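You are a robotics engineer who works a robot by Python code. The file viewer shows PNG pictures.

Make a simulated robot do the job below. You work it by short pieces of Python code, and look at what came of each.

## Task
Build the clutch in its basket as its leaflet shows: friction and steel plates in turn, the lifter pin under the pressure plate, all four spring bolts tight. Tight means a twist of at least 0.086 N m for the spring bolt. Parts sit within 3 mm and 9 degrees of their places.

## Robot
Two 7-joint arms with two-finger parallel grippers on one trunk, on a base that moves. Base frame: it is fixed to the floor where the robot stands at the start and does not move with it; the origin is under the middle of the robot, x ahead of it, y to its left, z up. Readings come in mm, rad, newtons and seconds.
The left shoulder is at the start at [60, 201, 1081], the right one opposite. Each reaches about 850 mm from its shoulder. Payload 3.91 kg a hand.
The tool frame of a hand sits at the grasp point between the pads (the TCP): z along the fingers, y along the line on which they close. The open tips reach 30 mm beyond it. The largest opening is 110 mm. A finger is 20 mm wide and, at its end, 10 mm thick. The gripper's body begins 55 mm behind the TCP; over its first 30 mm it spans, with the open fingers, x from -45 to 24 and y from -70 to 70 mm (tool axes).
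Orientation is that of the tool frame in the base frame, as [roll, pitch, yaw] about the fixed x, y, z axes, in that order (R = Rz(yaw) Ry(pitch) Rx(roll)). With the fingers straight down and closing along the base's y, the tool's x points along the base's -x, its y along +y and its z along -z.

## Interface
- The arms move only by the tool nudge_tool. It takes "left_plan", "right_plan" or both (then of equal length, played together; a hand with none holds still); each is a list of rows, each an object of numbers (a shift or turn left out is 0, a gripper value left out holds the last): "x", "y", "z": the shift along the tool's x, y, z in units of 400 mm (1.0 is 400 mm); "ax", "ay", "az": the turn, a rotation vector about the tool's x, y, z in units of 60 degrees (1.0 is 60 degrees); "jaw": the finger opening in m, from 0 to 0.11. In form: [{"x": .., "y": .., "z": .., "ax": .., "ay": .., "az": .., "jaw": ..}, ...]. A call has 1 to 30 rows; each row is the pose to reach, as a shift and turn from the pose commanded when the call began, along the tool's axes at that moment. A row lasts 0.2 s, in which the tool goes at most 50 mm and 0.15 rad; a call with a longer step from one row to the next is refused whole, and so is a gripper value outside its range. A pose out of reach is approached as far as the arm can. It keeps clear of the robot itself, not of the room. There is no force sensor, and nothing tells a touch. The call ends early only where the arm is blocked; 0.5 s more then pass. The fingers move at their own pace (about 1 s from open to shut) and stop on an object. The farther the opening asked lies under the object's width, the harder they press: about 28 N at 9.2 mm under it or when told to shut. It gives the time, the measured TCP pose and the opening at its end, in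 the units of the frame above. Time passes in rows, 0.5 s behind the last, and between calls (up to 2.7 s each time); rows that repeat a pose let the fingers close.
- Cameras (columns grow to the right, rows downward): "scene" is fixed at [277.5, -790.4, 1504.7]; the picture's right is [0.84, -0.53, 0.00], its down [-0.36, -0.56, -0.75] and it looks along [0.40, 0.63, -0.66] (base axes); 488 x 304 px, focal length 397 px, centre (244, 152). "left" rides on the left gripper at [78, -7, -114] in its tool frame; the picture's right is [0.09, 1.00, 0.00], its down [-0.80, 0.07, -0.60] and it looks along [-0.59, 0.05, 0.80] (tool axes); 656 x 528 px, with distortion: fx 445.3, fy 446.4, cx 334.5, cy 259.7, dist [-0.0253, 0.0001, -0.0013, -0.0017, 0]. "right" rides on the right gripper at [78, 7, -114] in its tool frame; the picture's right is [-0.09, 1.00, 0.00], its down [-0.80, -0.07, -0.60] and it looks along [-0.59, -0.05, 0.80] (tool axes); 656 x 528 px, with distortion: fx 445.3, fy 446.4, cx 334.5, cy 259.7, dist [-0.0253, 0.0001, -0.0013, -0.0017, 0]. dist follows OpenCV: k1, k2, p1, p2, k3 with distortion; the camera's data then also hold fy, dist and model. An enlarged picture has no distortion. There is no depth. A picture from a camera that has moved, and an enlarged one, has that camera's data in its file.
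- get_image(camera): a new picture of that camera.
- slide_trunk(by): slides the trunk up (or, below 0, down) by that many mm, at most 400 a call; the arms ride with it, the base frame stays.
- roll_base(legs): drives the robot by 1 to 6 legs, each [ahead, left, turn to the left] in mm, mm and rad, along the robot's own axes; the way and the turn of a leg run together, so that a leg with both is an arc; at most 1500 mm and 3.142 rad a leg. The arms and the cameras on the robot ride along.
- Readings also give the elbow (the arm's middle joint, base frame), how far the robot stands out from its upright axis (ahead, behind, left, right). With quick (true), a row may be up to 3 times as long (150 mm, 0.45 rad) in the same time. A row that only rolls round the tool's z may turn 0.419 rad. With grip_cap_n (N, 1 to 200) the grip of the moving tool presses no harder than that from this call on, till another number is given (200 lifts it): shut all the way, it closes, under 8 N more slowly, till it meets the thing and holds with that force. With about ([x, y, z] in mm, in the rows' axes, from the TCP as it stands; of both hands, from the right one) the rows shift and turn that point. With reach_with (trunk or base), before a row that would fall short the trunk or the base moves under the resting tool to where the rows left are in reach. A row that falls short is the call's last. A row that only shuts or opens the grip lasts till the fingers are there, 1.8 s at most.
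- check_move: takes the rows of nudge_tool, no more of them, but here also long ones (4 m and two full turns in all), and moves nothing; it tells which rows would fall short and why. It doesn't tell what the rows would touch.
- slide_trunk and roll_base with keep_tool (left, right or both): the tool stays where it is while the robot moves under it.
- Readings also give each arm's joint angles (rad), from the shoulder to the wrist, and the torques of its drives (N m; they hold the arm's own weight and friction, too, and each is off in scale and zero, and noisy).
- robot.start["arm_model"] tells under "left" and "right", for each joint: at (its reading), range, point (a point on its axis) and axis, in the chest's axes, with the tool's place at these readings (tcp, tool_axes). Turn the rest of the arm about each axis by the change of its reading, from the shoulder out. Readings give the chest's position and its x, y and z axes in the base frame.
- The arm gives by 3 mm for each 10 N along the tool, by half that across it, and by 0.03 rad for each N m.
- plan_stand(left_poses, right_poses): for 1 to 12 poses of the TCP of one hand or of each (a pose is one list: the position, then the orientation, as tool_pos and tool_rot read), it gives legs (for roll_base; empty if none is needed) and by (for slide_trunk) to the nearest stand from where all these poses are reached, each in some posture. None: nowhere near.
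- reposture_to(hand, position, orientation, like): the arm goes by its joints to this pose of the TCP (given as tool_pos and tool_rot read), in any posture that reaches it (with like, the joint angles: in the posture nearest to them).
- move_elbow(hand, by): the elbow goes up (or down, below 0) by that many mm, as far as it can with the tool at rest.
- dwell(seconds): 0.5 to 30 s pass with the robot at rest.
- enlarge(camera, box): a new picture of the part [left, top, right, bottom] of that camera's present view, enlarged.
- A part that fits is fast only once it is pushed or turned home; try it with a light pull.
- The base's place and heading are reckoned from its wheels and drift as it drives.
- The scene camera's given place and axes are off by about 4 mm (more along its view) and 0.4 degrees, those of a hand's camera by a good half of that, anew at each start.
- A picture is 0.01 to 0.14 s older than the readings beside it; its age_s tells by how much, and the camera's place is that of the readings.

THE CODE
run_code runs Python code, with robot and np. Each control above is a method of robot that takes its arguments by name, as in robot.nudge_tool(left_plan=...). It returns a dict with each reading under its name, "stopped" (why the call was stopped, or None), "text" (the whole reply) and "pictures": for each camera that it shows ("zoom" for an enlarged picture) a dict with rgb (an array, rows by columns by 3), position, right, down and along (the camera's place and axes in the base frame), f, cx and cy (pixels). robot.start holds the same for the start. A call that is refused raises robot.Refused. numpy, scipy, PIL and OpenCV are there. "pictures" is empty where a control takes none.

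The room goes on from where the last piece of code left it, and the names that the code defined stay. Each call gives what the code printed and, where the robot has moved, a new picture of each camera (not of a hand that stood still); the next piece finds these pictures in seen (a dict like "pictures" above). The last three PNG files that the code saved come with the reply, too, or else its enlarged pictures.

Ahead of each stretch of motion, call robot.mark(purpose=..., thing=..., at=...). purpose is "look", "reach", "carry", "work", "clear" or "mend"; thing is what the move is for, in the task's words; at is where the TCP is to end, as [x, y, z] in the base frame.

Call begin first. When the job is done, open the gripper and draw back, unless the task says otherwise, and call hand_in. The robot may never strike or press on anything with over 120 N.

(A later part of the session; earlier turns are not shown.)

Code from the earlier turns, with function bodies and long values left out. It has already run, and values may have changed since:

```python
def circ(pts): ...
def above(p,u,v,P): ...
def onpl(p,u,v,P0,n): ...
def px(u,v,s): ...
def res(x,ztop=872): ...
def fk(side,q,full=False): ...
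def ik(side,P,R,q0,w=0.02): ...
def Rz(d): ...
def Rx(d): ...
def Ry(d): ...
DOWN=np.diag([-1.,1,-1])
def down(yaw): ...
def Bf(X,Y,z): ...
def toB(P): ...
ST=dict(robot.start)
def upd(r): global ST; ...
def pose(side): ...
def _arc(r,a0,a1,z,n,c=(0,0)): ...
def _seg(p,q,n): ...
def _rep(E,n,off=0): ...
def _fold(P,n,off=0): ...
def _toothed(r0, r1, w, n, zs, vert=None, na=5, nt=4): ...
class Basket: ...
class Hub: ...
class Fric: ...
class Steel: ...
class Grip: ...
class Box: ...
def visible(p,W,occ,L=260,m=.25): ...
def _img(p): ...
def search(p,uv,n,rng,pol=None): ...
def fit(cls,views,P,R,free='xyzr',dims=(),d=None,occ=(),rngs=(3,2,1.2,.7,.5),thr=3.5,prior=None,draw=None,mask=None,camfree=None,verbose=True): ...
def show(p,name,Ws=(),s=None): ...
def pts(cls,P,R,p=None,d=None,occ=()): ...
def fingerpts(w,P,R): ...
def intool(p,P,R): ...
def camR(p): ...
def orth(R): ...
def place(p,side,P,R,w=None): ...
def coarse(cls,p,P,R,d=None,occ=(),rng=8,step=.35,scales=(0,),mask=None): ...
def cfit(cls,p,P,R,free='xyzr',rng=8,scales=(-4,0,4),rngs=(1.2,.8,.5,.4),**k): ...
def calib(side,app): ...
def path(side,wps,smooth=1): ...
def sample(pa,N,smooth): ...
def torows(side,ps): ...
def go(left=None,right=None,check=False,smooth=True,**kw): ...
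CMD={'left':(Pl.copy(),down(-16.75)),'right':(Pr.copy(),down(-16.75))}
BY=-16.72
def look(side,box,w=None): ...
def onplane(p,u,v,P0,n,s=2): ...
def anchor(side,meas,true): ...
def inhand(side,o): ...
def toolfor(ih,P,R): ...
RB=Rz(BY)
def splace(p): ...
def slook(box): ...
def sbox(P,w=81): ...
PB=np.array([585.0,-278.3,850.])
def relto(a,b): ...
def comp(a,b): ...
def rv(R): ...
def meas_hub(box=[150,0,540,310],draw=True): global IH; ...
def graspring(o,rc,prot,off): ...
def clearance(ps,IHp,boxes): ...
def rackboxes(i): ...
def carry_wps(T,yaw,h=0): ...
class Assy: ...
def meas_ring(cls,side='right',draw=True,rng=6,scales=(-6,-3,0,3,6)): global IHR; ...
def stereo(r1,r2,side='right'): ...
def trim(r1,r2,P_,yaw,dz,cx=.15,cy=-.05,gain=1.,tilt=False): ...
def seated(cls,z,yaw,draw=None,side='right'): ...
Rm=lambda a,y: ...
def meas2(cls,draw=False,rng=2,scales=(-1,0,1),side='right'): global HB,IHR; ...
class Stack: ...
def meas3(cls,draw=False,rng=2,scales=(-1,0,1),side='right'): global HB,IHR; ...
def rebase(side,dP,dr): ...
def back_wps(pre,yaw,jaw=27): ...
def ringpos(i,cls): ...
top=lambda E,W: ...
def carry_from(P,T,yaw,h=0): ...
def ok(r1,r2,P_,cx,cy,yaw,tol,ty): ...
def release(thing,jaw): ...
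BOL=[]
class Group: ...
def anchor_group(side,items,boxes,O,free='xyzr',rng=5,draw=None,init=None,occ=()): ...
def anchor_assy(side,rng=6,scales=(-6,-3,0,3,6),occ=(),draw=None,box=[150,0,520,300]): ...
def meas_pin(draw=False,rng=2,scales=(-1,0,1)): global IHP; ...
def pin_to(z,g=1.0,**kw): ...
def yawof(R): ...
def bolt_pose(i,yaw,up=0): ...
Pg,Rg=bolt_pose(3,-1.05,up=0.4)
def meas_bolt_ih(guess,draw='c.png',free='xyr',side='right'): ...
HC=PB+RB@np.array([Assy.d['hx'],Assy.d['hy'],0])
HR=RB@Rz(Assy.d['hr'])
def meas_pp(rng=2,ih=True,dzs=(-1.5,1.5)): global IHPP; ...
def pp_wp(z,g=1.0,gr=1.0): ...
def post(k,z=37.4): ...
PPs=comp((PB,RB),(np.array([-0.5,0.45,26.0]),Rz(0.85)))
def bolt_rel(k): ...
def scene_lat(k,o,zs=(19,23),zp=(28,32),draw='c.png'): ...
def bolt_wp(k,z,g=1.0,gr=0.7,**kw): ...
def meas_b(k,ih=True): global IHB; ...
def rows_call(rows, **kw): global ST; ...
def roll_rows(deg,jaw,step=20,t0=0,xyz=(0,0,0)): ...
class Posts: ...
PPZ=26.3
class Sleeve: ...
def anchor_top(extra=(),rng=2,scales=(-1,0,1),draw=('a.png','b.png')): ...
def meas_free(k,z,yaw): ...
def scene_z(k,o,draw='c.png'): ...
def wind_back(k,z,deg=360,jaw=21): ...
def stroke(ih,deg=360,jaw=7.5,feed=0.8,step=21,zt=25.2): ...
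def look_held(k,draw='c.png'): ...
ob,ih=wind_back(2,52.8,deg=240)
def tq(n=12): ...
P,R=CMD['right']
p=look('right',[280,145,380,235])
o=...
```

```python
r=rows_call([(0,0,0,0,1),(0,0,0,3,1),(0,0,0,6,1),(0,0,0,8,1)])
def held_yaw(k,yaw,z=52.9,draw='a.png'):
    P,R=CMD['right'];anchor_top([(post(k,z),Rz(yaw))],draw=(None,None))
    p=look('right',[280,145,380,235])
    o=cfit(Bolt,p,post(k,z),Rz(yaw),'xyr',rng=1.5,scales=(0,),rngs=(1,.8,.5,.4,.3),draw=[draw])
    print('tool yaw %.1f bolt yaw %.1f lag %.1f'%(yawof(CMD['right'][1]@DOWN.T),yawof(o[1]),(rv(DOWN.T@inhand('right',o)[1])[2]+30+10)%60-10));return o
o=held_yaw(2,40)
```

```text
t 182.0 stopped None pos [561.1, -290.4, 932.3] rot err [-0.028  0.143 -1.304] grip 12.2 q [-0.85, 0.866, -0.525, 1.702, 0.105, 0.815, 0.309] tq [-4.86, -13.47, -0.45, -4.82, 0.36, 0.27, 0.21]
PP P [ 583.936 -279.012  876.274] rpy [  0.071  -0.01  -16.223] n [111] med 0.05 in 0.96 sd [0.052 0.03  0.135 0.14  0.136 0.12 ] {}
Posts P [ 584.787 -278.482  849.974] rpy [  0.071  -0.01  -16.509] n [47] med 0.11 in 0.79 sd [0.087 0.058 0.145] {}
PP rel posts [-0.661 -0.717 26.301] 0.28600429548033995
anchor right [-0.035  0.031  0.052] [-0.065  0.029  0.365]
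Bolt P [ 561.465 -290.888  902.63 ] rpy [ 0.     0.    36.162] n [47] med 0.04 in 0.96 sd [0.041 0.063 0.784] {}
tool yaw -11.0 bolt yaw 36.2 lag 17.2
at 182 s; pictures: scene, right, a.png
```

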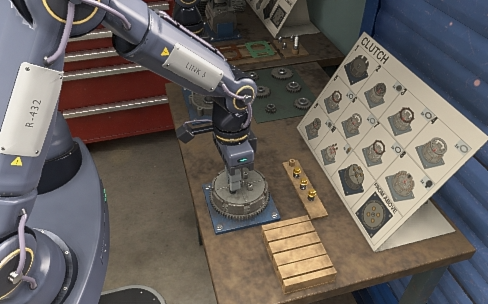

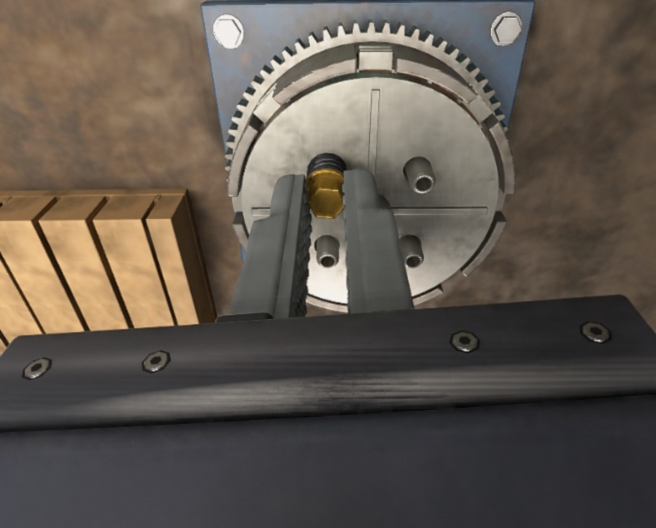

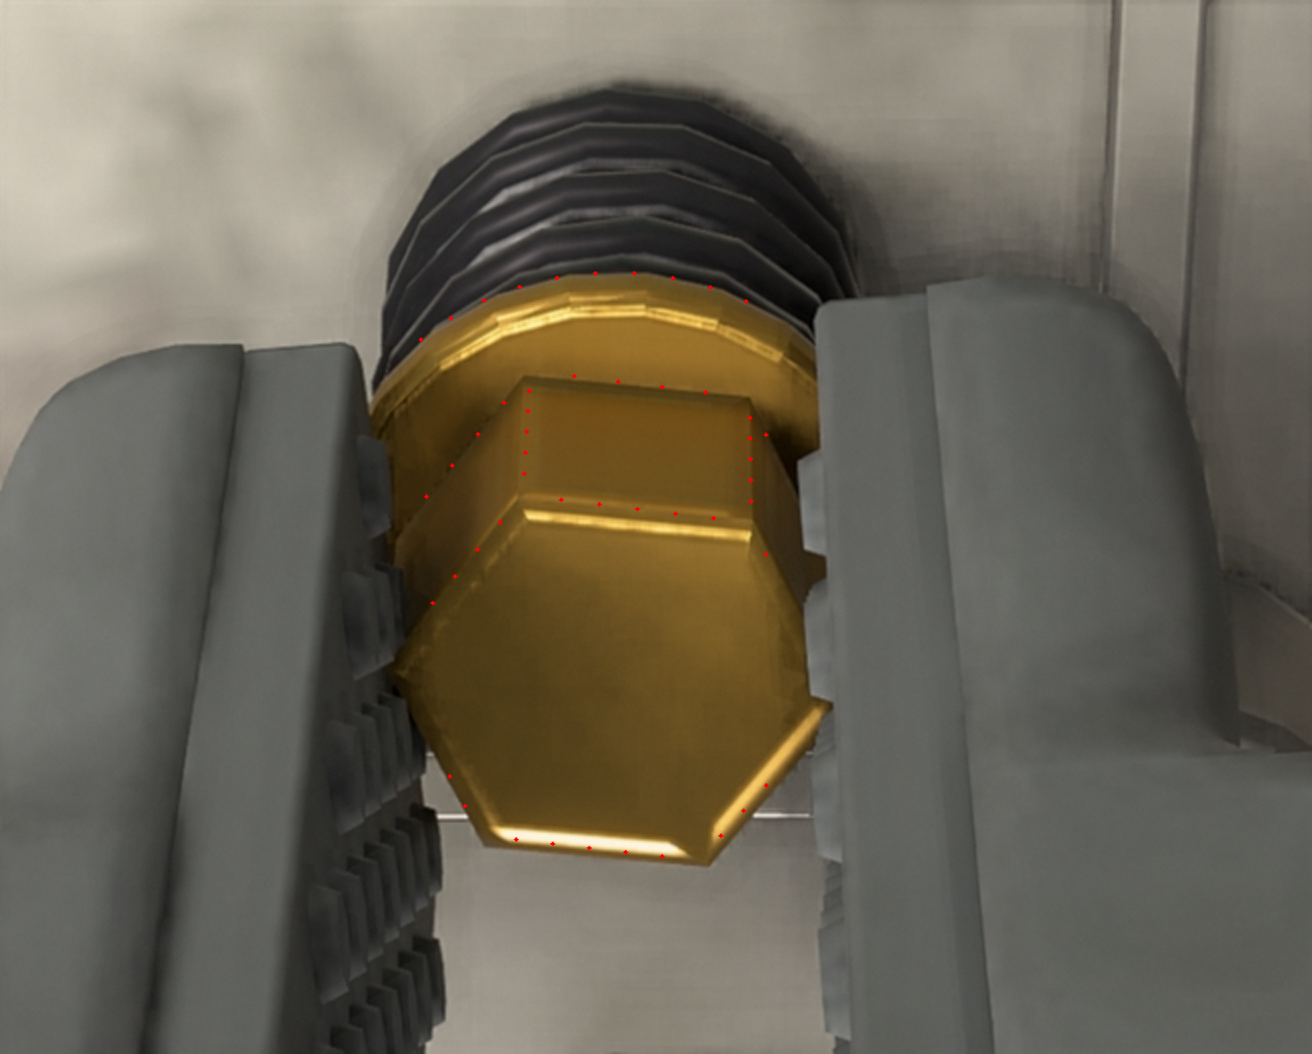

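```python
r=rows_call([(0,0,0,3,1),(0,0,0,6,1)])
o=held_yaw(2,32)
```

```text
t 182.6 stopped None pos [561.0, -290.3, 932.4] rot err [-0.062  0.167 -1.341] grip 12.2 q [-0.867, 0.873, -0.55, 1.7, 0.129, 0.817, 0.391] tq [-4.81, -13.43, -0.45, -4.72, 0.35, 0.35, 0.21]
PP P [ 583.897 -279.015  876.43 ] rpy [ -0.083  -0.098 -16.214] n [112] med 0.05 in 0.94 sd [0.049 0.03  0.138 0.134 0.12  0.128] {}
Posts P [ 584.755 -278.597  850.13 ] rpy [ -0.082  -0.099 -16.704] n [58] med 0.10 in 0.88 sd [0.065 0.054 0.133] {}
PP rel posts [-0.657 -0.685 26.3  ] 0.4903778404568267
anchor right [ 0.095 -0.172 -0.123] [0.107 0.072 0.56 ]
Bolt P [ 561.498 -290.964  902.63 ] rpy [ 0.    0.   31.28] n [47] med 0.04 in 0.96 sd [0.039 0.061 0.81 ] {}
tool yaw -16.5 bolt yaw 31.3 lag 17.7
at 183 s; pictures: scene, right, a.png
```

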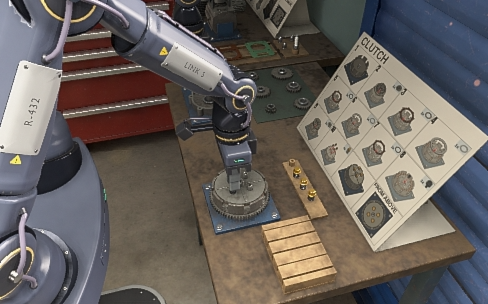

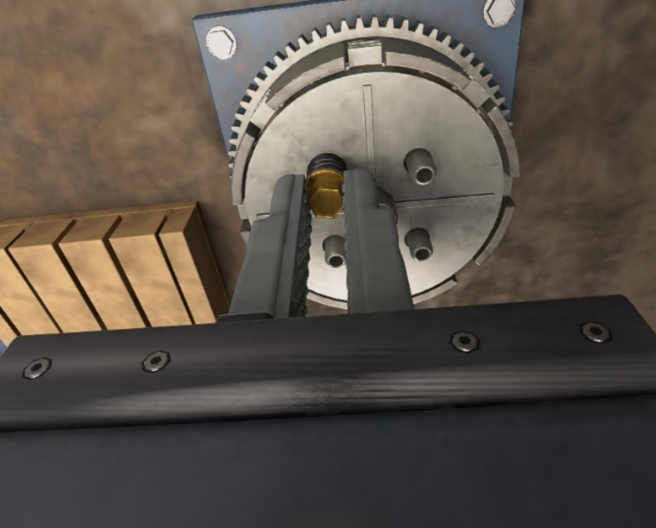

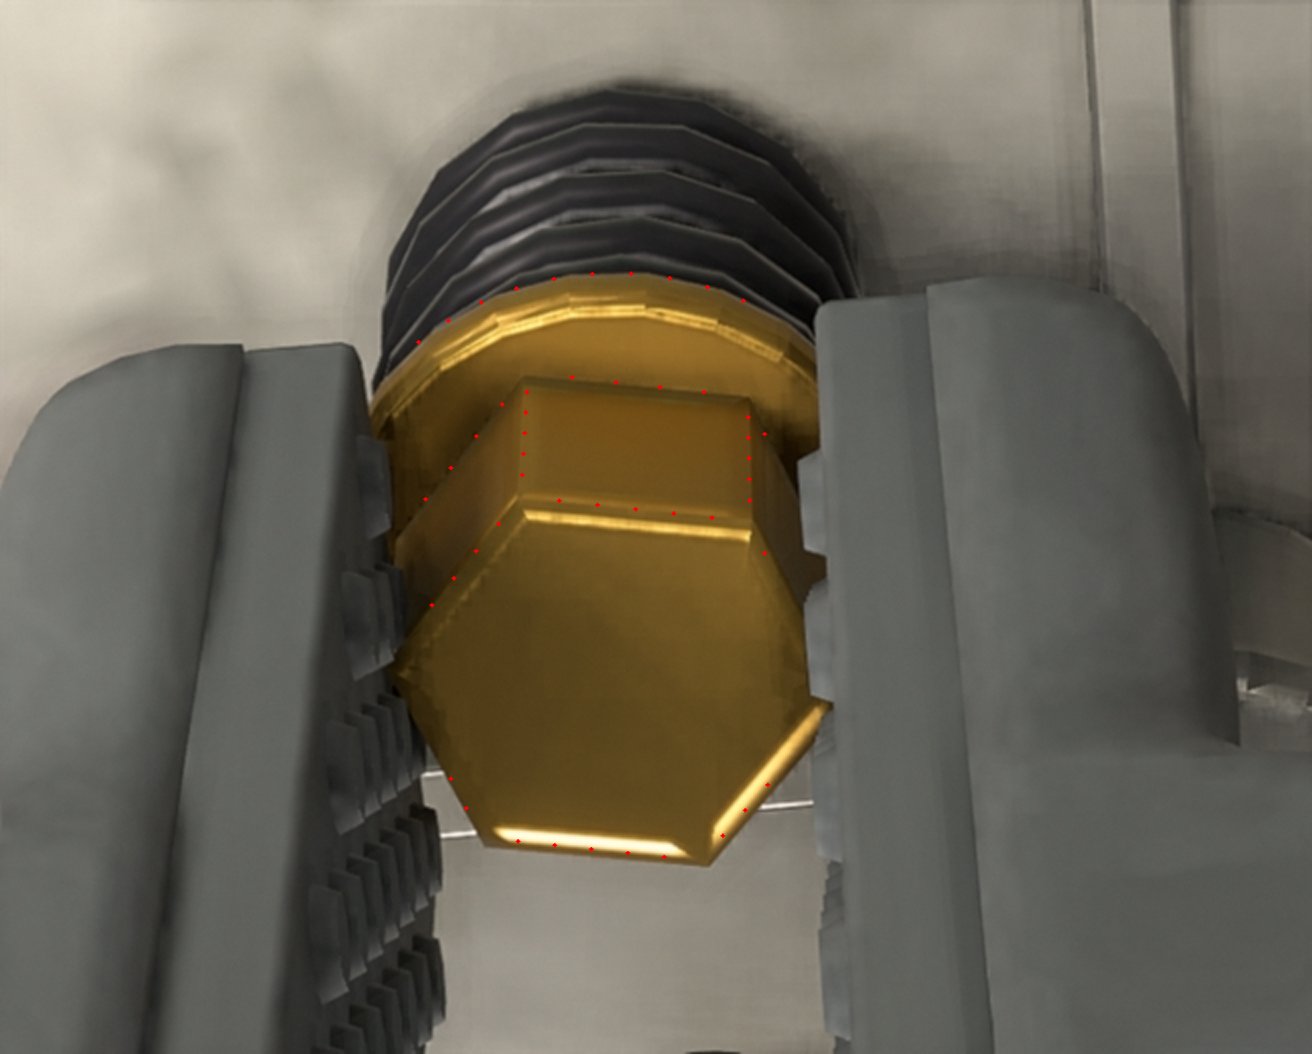

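```python
DONE=[(post(2,52.7),Rz(31.3))];YAWS={2:31.3}
def fetch(i,yaw):
    global Pg,Rg
    Pg,Rg=bolt_pose(i,yaw,up=20);P0,R0=CMD['right']
    robot.mark(purpose='clear',thing='tightened spring bolt',at=[float(v) for v in P0+[0,0,22]])
    y0=yawof(R0@DOWN.T)
    mid=P0*0.3+Pg*0.7;mid[2]=935
    robot.mark(purpose='reach',thing='next spring bolt',at=[float(v) for v in Pg])
    go(right=[dict(P=P0,R=R0,jaw=22,n=3),dict(P=P0+[0,0,20],R=R0,jaw=22,v=14),dict(P=P0*0.75+Pg*0.25+[0,0,32],R=down(y0*.7+yaw*.3),jaw=22,v=36),dict(P=mid,R=down(y0*.25+yaw*.75),jaw=22),dict(P=Pg,R=Rg,jaw=22,v=25)])
fetch(2,yawof(BOL[2][1])+30)
p=look('right',[250,60,560,300])
show(p,'a.png',[pts(Bolt,BOL[i][0],BOL[i][1],p) for i in range(3)])
o=(post(2,52.7),Rz(31.3));ST['right_grip_width'];Q=scene_z(2,o)
```

```text
right rows 12 t 185.6 cmd [ 723.287 -359.45   894.476] read-cmd [-4.787 -6.25   4.124] [ 0.269  0.019 -2.513] grip 22.2 q [-0.445, 1.197, -0.375, 0.956, 0.017, 1.114, -0.279] tq [-6.8, -20.25, 0.14, -5.66, 0.07, -0.02, 0.09]
Bolt P [ 561.772 -290.645  903.038] rpy [ 0.     0.    29.552] n [96] med 0.09 in 0.89 sd [0.043 0.054 0.646] {}
scene: top z 53.30 lateral [-0.172  0.099] yaw 29.6
at 186 s; pictures: scene, right, a.png, c.png
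```

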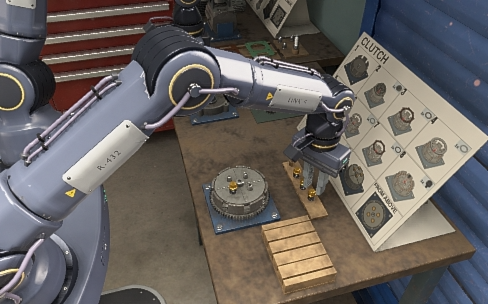

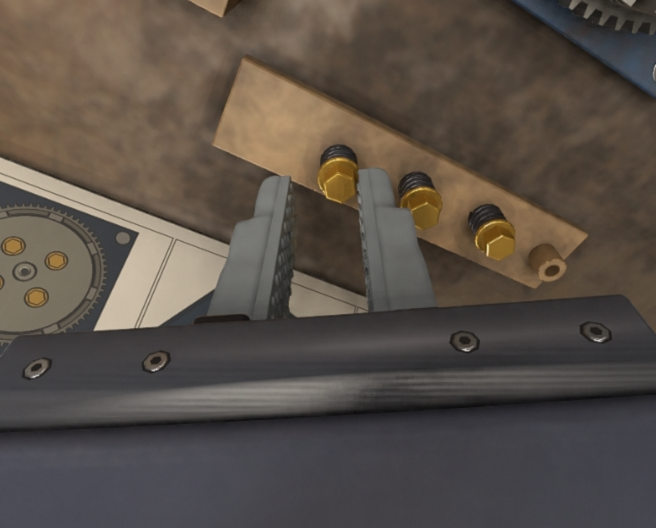

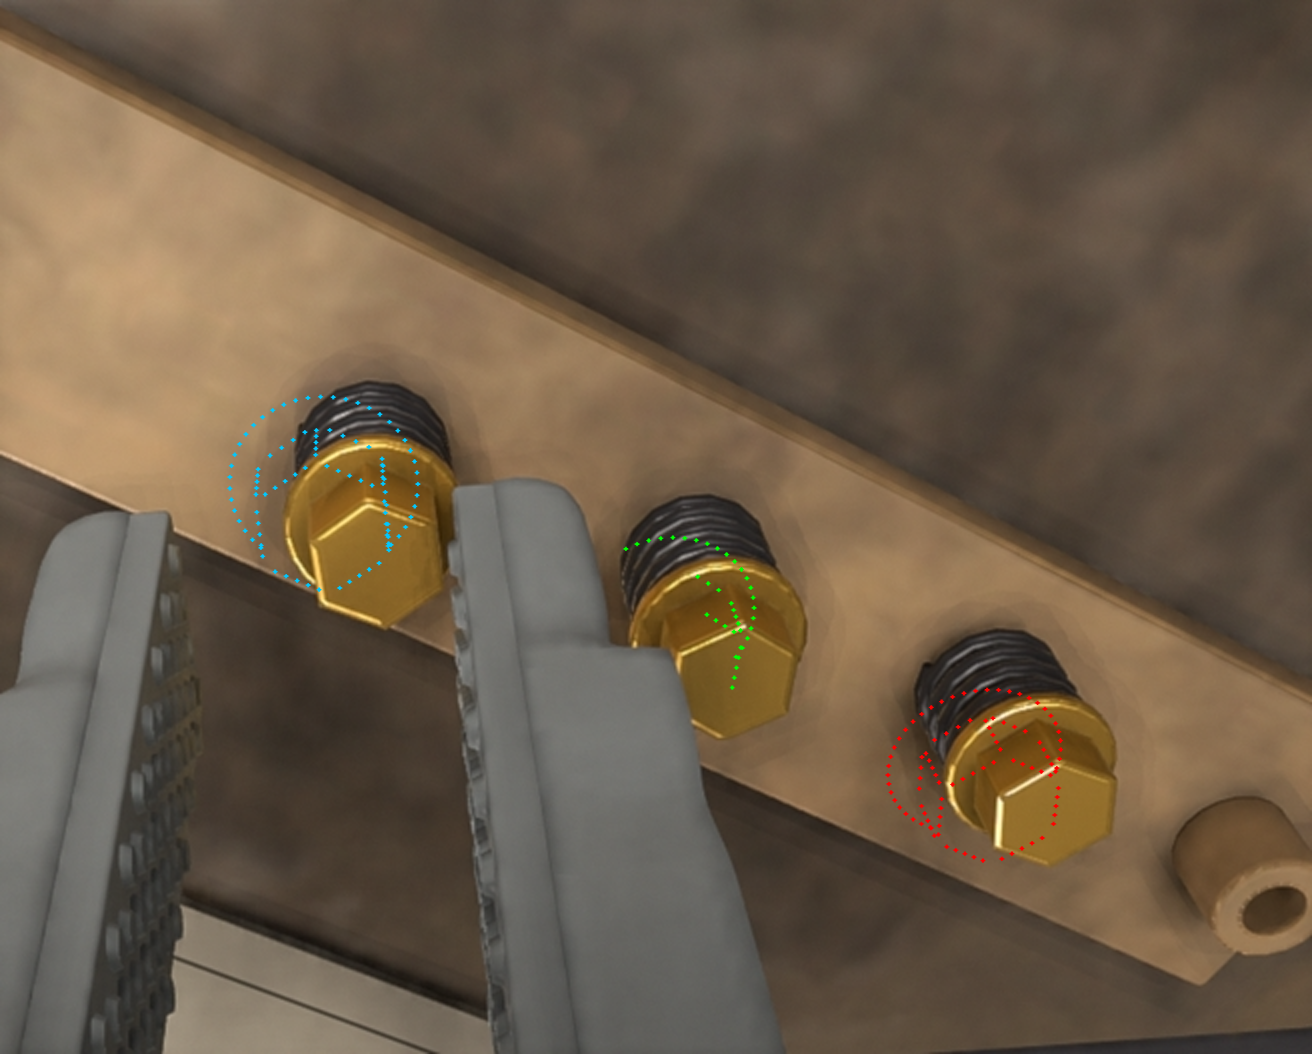

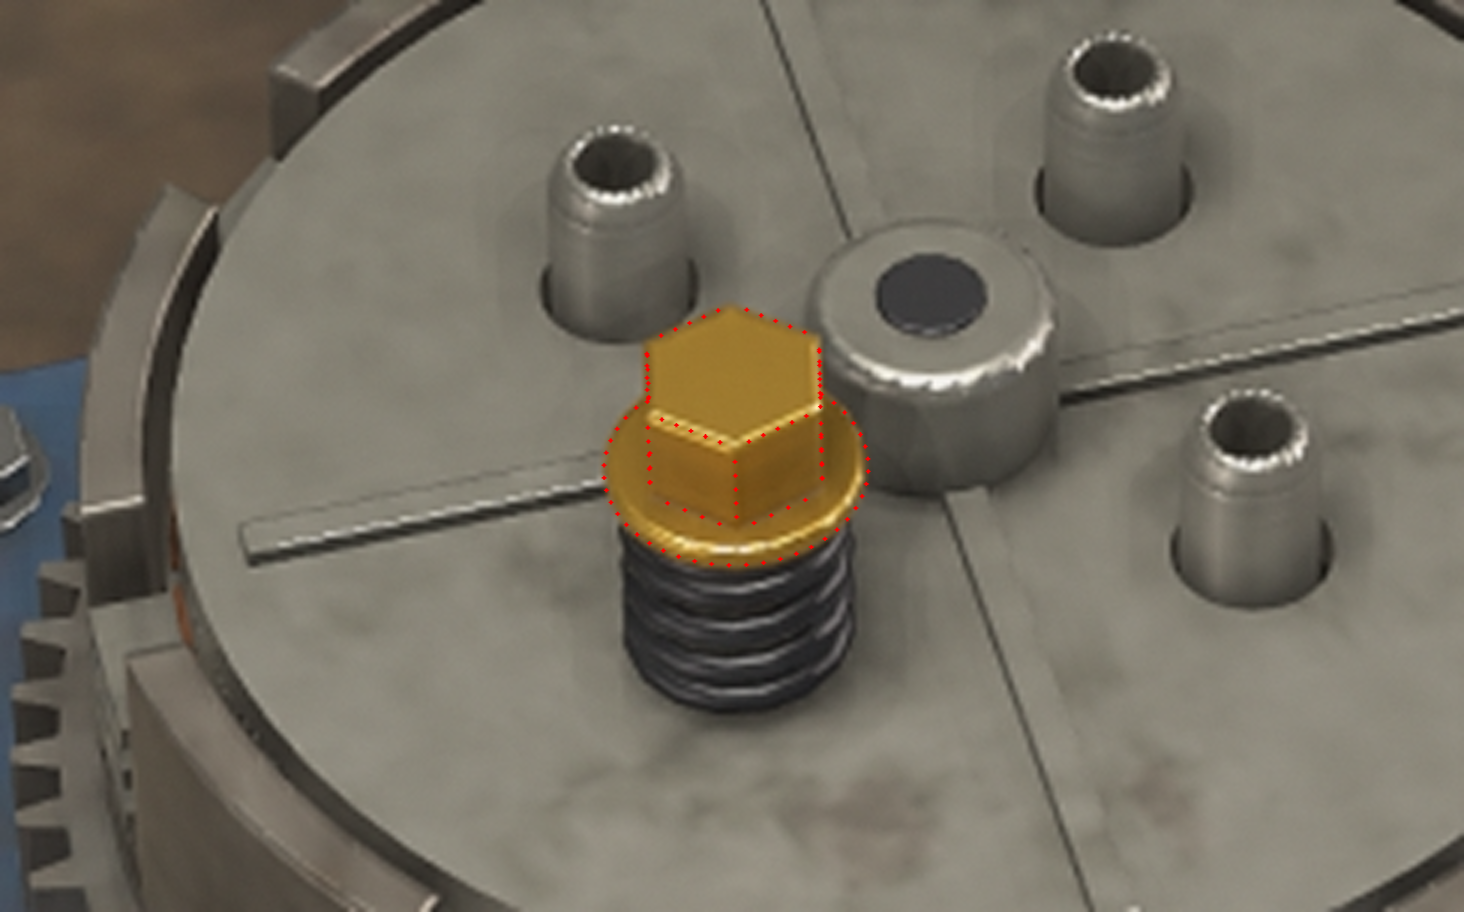

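```python
def update_hub(draw='c.png'):
    global HC,HR,DONE,PPs
    ps=slook(sbox(PB+[0,0,35],w=70))
    occ=[(Sleeve,{},b_[0],b_[1]) for b_ in DONE]
    bs=fit(Assy,[ps],PB,RB,'xy',occ=occ+[(PP,PP.d,HC+[0,0,PPZ],HR)],rngs=(.8,.5,.4),verbose=False);sh=bs[0]-PB
    pp=fit(PP,[ps],HC+[0,0,PPZ],HR,'xyrt',occ=occ+[(Assy,Assy.d,PB,RB)],rngs=(1.2,.8,.5,.4))
    q=fit(Posts,[ps],HC,HR,'xyr',occ=occ,rngs=(1.2,.8,.5,.4),draw=[draw],prior=lambda P_,R_:np.r_[(P_-PB)[:2]*.2,rv(R_@pp[1].T)[2]*.1])
    rel=[relto((HC,HR),b_) for b_ in DONE]
    HC=q[0]-sh;HR=q[1];DONE=[comp((HC,HR),r_) for r_ in rel]
    h=RB.T@(HC-PB);Assy.d.update(hx=h[0],hy=h[1],hr=yawof(HR)-BY);print('hub',h,yawof(HR)-BY,'sh',sh)
update_hub()
def at_tray(i,left,rng=7):
    it=[(Bolt,BOL[j][0],BOL[j][1]) for j in left]
    anchor_group('right',it,[[270,120,460,270],[430,150,620,300]][:2 if len(left)>2 else 1],BOL[i][0],free='xyzr',rng=rng,draw=['a.png','b.png'])
    p=look('right',[280,120,390,230])
    ob=fit(Bolt,[p],BOL[i][0],BOL[i][1],'xyr',rngs=(.8,.5,.4,.3))
    print(ob[0]-BOL[i][0],inhand('right',ob)[0]);return ob
rebase('right',[-2.7,-5,0],[0,0,-2.3])
ob=at_tray(2,[0,1,2],rng=3)
```

```text
PP P [ 584.553 -279.176  876.3  ] rpy [ -0.082  -0.065 -17.37 ] n [155] med 0.03 in 0.94 sd [0.027 0.032 0.044 0.057 0.138] {}
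Posts P [ 585.204 -278.113  850.   ] rpy [  0.      0.    -17.377] n [60] med 0.04 in 0.95 sd [0.046 0.052 0.095] {}
hub [0.043 0.12  0.   ] -0.6572803689836526 sh [0.128 0.084 0.   ]
Group P [ 724.505 -358.548  848.546] rpy [0.    0.    0.204] n [131, 117] med 0.09 in 0.89 sd [0.083 0.05  0.129 0.038] {}
anchor right [-0.431 -0.789  0.63 ] [ 0.     0.    -0.204]
Bolt P [ 724.037 -359.394  849.176] rpy [  0.      0.    -12.628] n [80] med 0.06 in 0.94 sd [0.043 0.038 0.797] {}
[-0.058 -0.043  0.   ] [-5.276  4.626 45.93 ]
at 186 s; pictures: c.png, a.png, b.png
```

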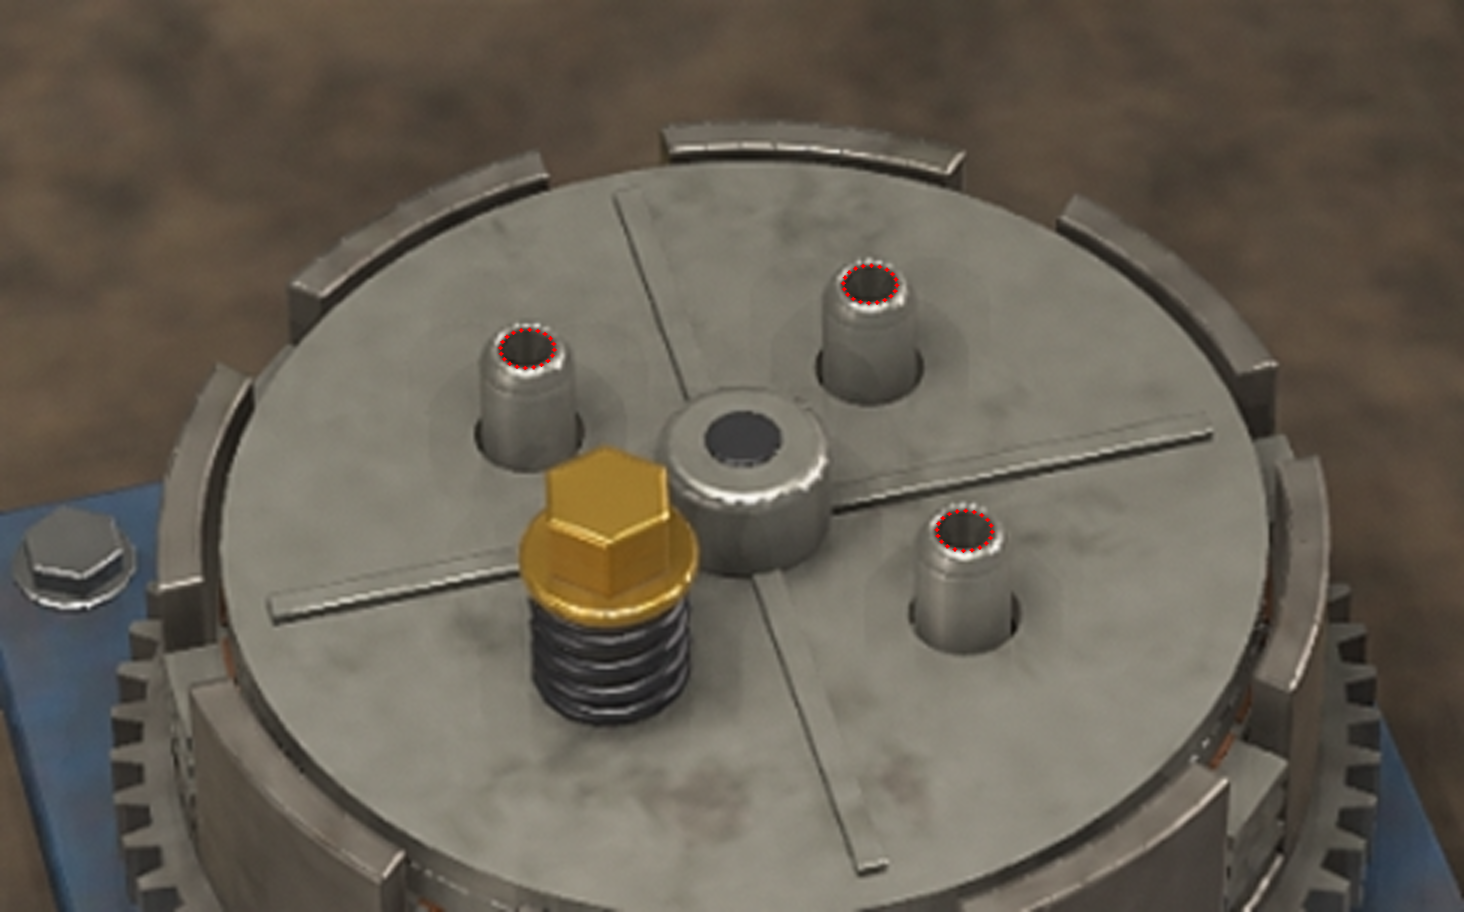

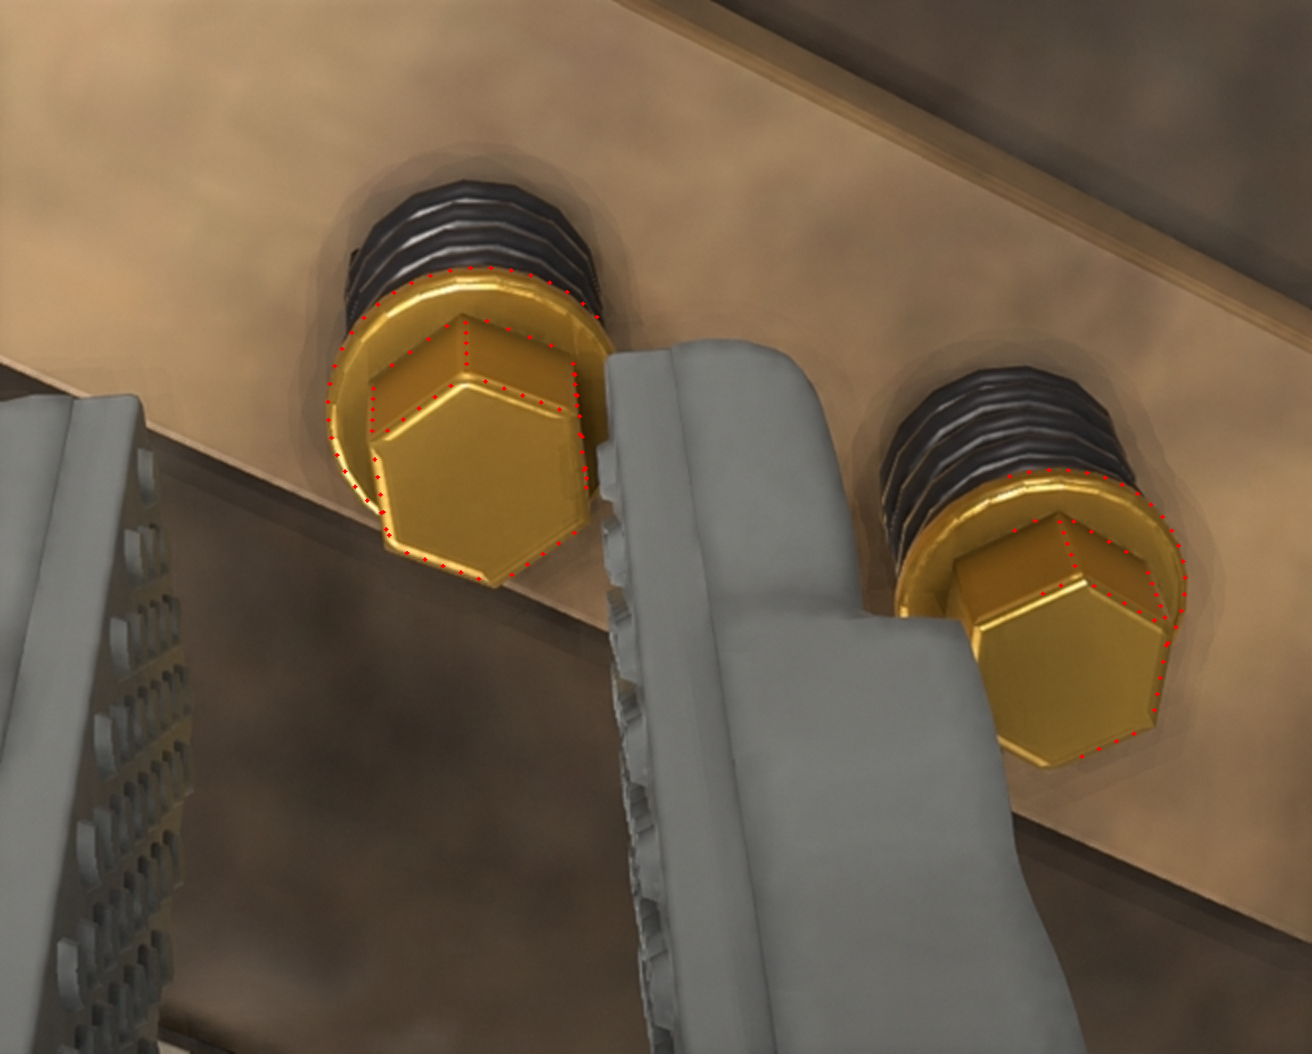

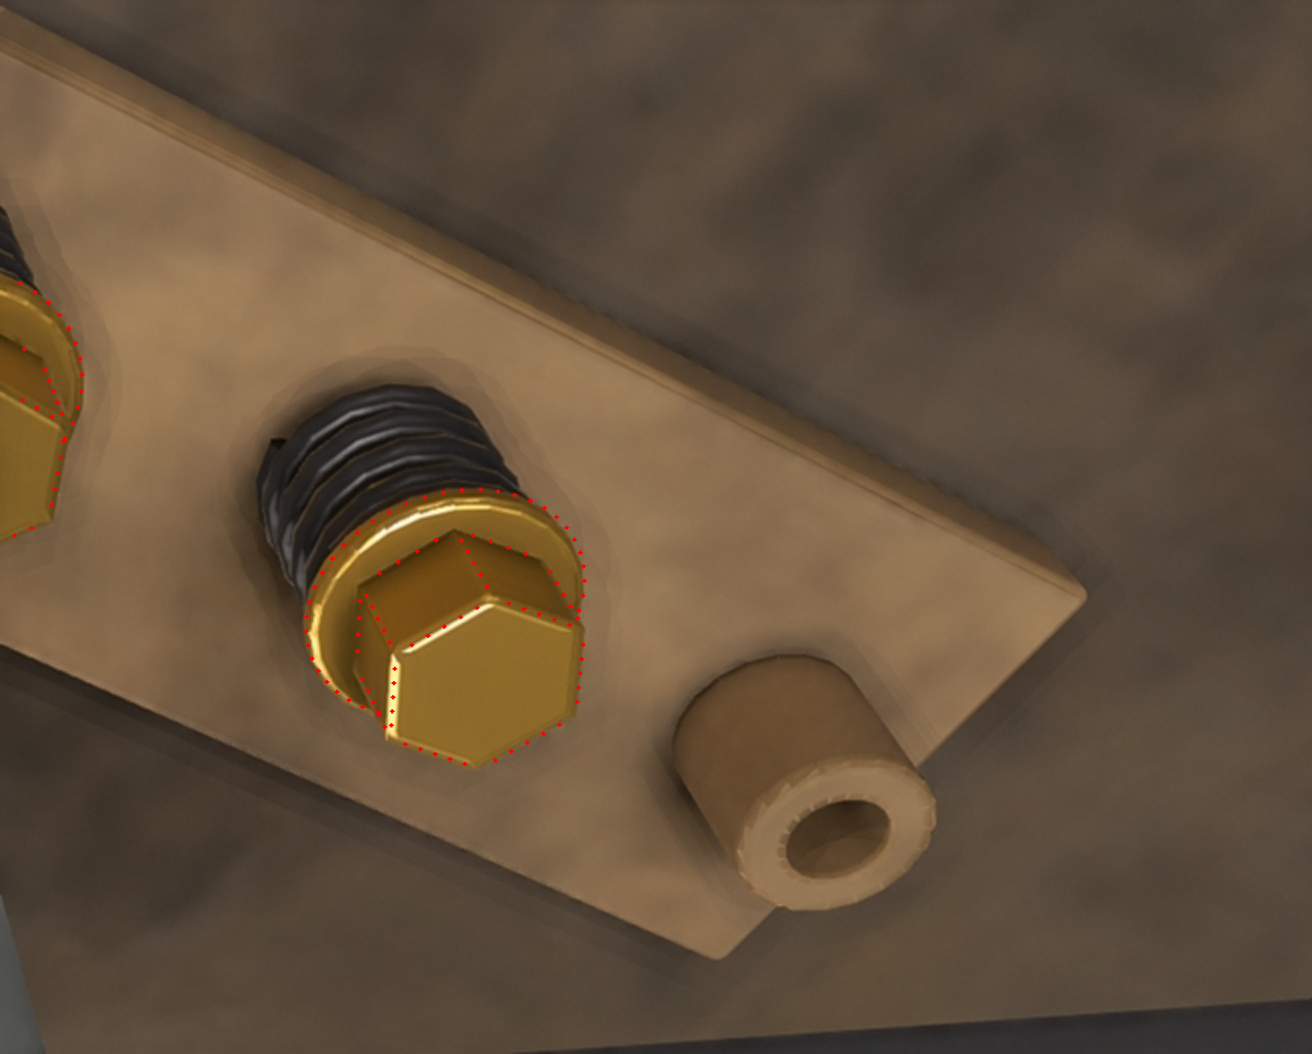

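```python
def descend(i,ob,left):
    y=yawof(ob[1])+30;Pg,Rg=bolt_pose(i,y,up=0.0)
    robot.mark(purpose='reach',thing='spring bolt',at=[float(v) for v in Pg])
    go(right=[dict(P=Pg+[0,0,10],R=Rg,jaw=20,n=2),dict(P=Pg,R=Rg,jaw=19,n=2)])
    it=[(Bolt,BOL[j][0],BOL[j][1]) for j in left]
    if len(left)>1: anchor_group('right',it,[[280,130,470,290],[440,170,640,320]][:2 if len(left)>2 else 1],BOL[i][0],free='xyzr',rng=2,draw=['a.png','b.png'])
    p=look('right',[280,150,380,240])
    o=cfit(Bolt,p,BOL[i][0],BOL[i][1],'xyr',rng=1.5,scales=(0,),rngs=(.8,.5,.4,.3),draw=['c.png'])
    ih=inhand('right',o);print('in hand',ih[0],rv(DOWN.T@ih[1]));return ih
ih=descend(2,ob,[0,1,2])
```

```text
right rows 5 t 187.0 cmd [ 723.287 -359.446  874.476] read-cmd [-0.787 -0.654  1.524] [0.145 0.226 0.195] grip 19.3 q [-0.433, 1.248, -0.361, 0.929, 0.01, 1.094, -0.309] tq [-6.69, -20.55, 0.26, -5.63, 0.07, -0.01, 0.05]
Group P [ 722.611 -359.01   851.593] rpy [ 0.     0.    -0.388] n [128, 84] med 0.08 in 0.90 sd [0.081 0.042 0.131 0.043] {}
anchor right [ 1.487 -0.336 -2.417] [0.    0.    0.388]
Bolt P [ 724.19  -359.346  849.116] rpy [  0.      0.    -11.247] n [89] med 0.06 in 0.98 sd [0.041 0.034 0.805] {}
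in hand [ 0.422  0.593 22.943] [  0.     -0.    -29.006]
at 187 s; pictures: scene, right, a.png, b.png, c.png
```

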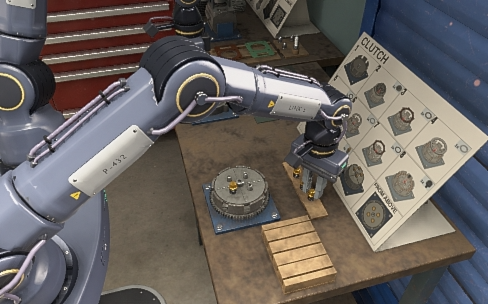

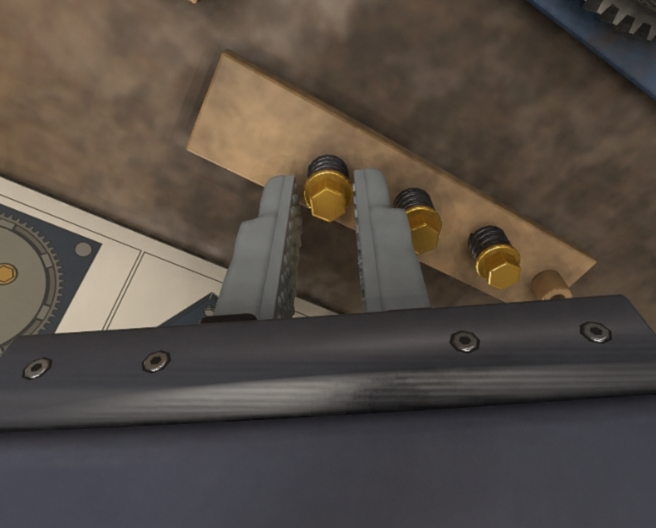

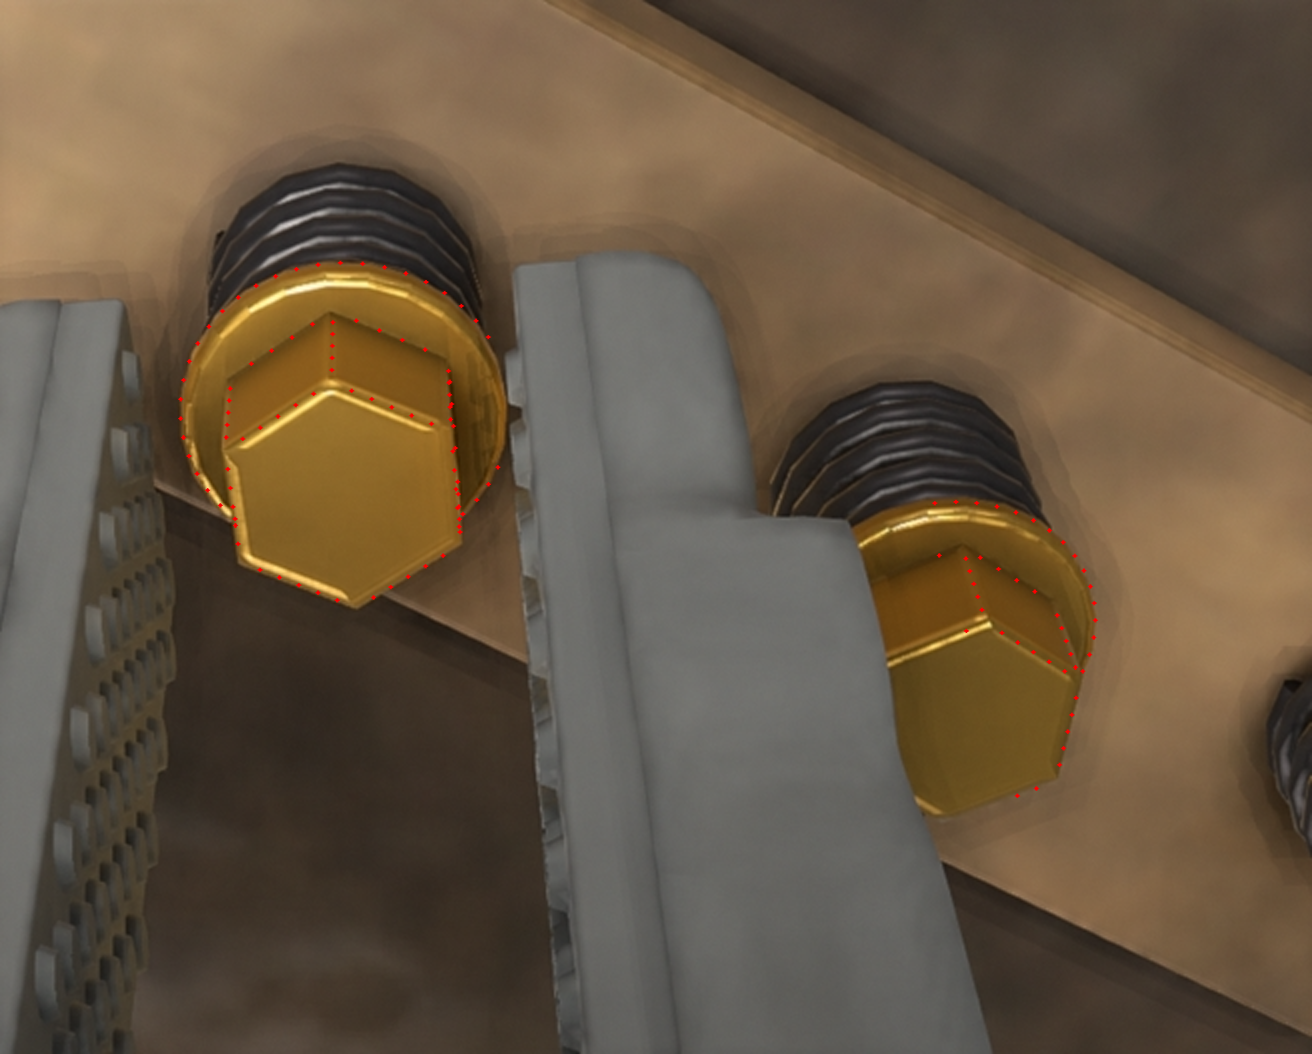

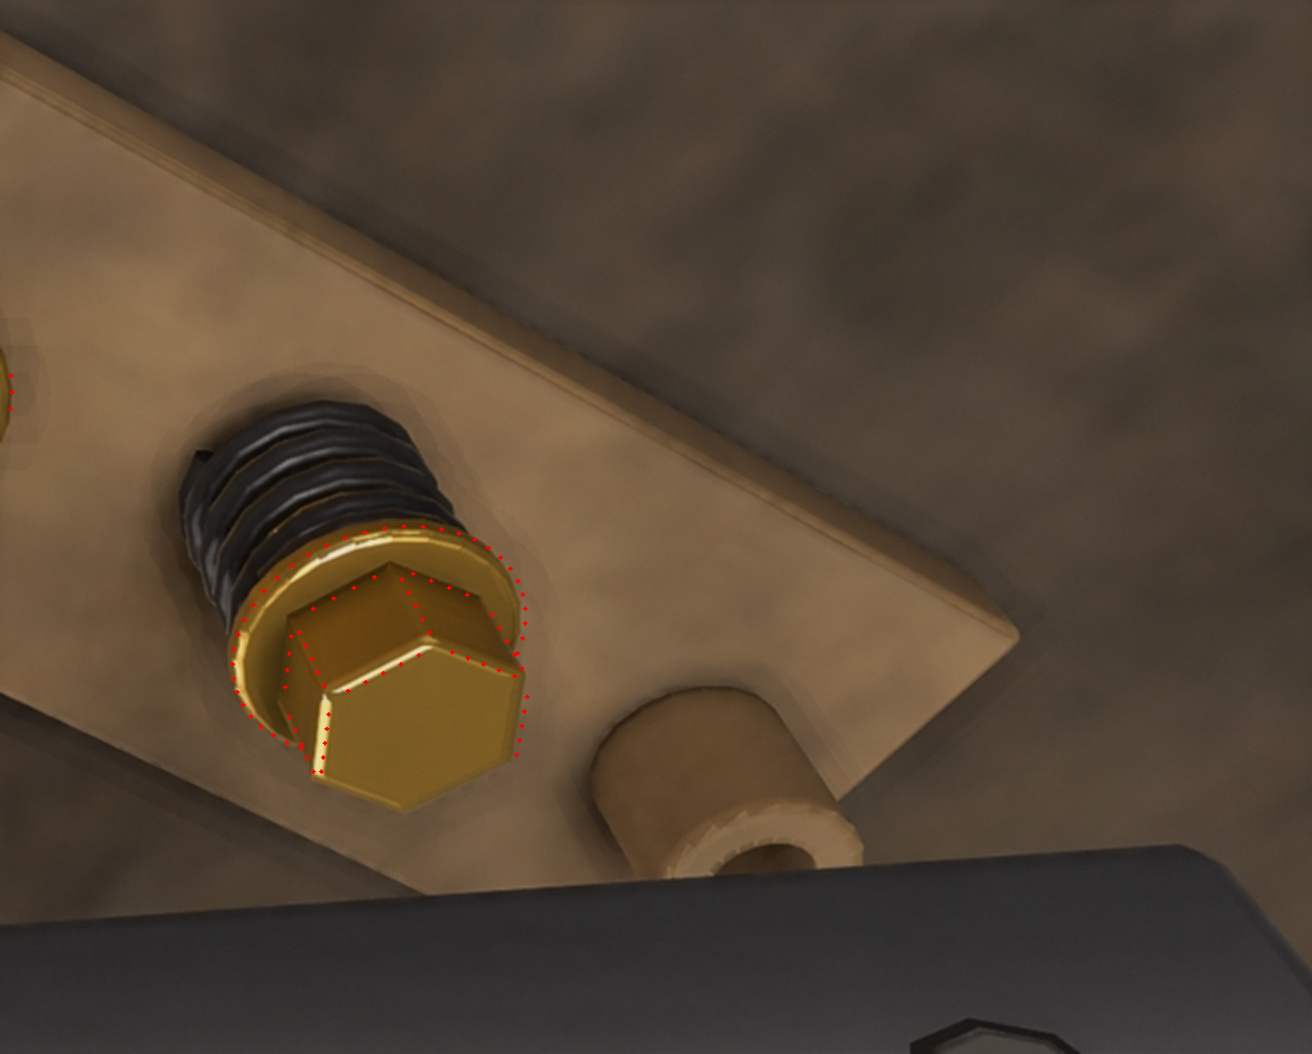

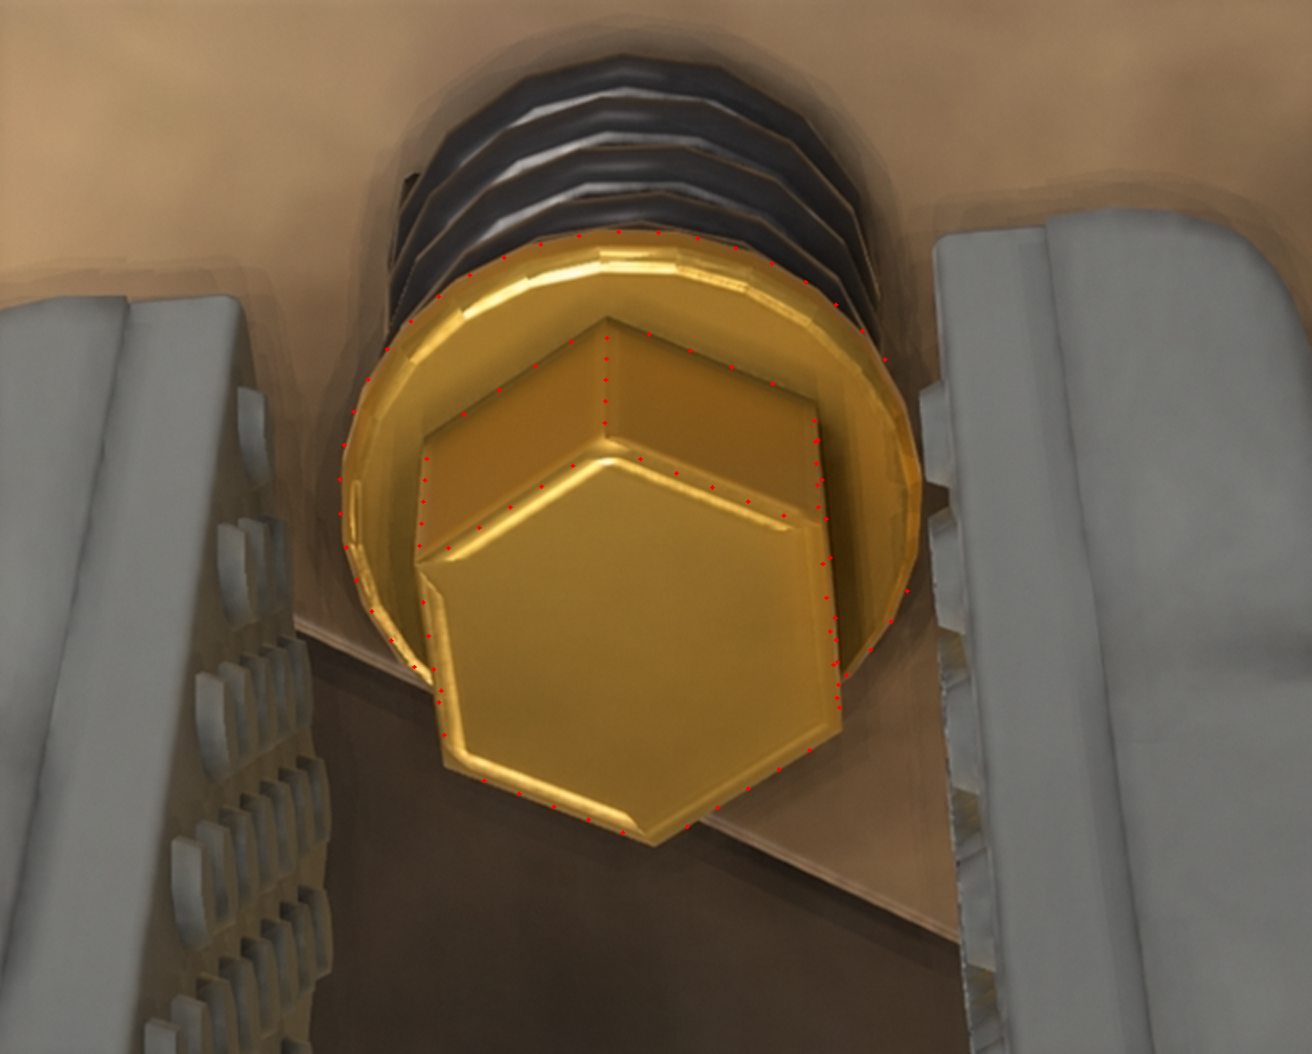

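```python
P0,R0=CMD['right']
P1=P0+R0@np.array([0.9,0.5,-2.6])
go(right=[dict(P=P1,R=R0,jaw=19,n=2)])
it=[(Bolt,BOL[j][0],BOL[j][1]) for j in (0,1,2)]
anchor_group('right',it,[[280,130,470,290],[440,170,640,320]],BOL[2][0],free='xyzr',rng=2,draw=['a.png','b.png'])
p=look('right',[280,150,380,240])
o=fit(Bolt,[p],BOL[2][0],BOL[2][1],'xyr',rngs=(.8,.5,.4,.3),draw=['c.png']);ih=inhand('right',o);print(ih[0])
```

```text
right rows 3 t 187.8 cmd [ 723.764 -359.58   874.659] read-cmd [-1.764 -0.22   4.241] [ 0.144  0.226 -0.193] grip 19.3 q [-0.436, 1.241, -0.361, 0.937, 0.01, 1.093, -0.307] tq [-7.06, -20.69, 0.1, -5.67, 0.03, 0.05, 0.04]
Group P [ 724.314 -359.663  849.8  ] rpy [0.    0.    0.035] n [136, 77] med 0.09 in 0.88 sd [0.083 0.043 0.134 0.043] {}
anchor right [-0.219  0.313 -0.623] [ 0.     0.    -0.035]
Bolt P [ 724.161 -359.371  849.176] rpy [  0.      0.    -11.172] n [93] med 0.06 in 0.96 sd [0.04  0.035 0.948] {}
[-0.555 -0.286 24.859]
at 188 s; pictures: scene, a.png, b.png, c.png
```

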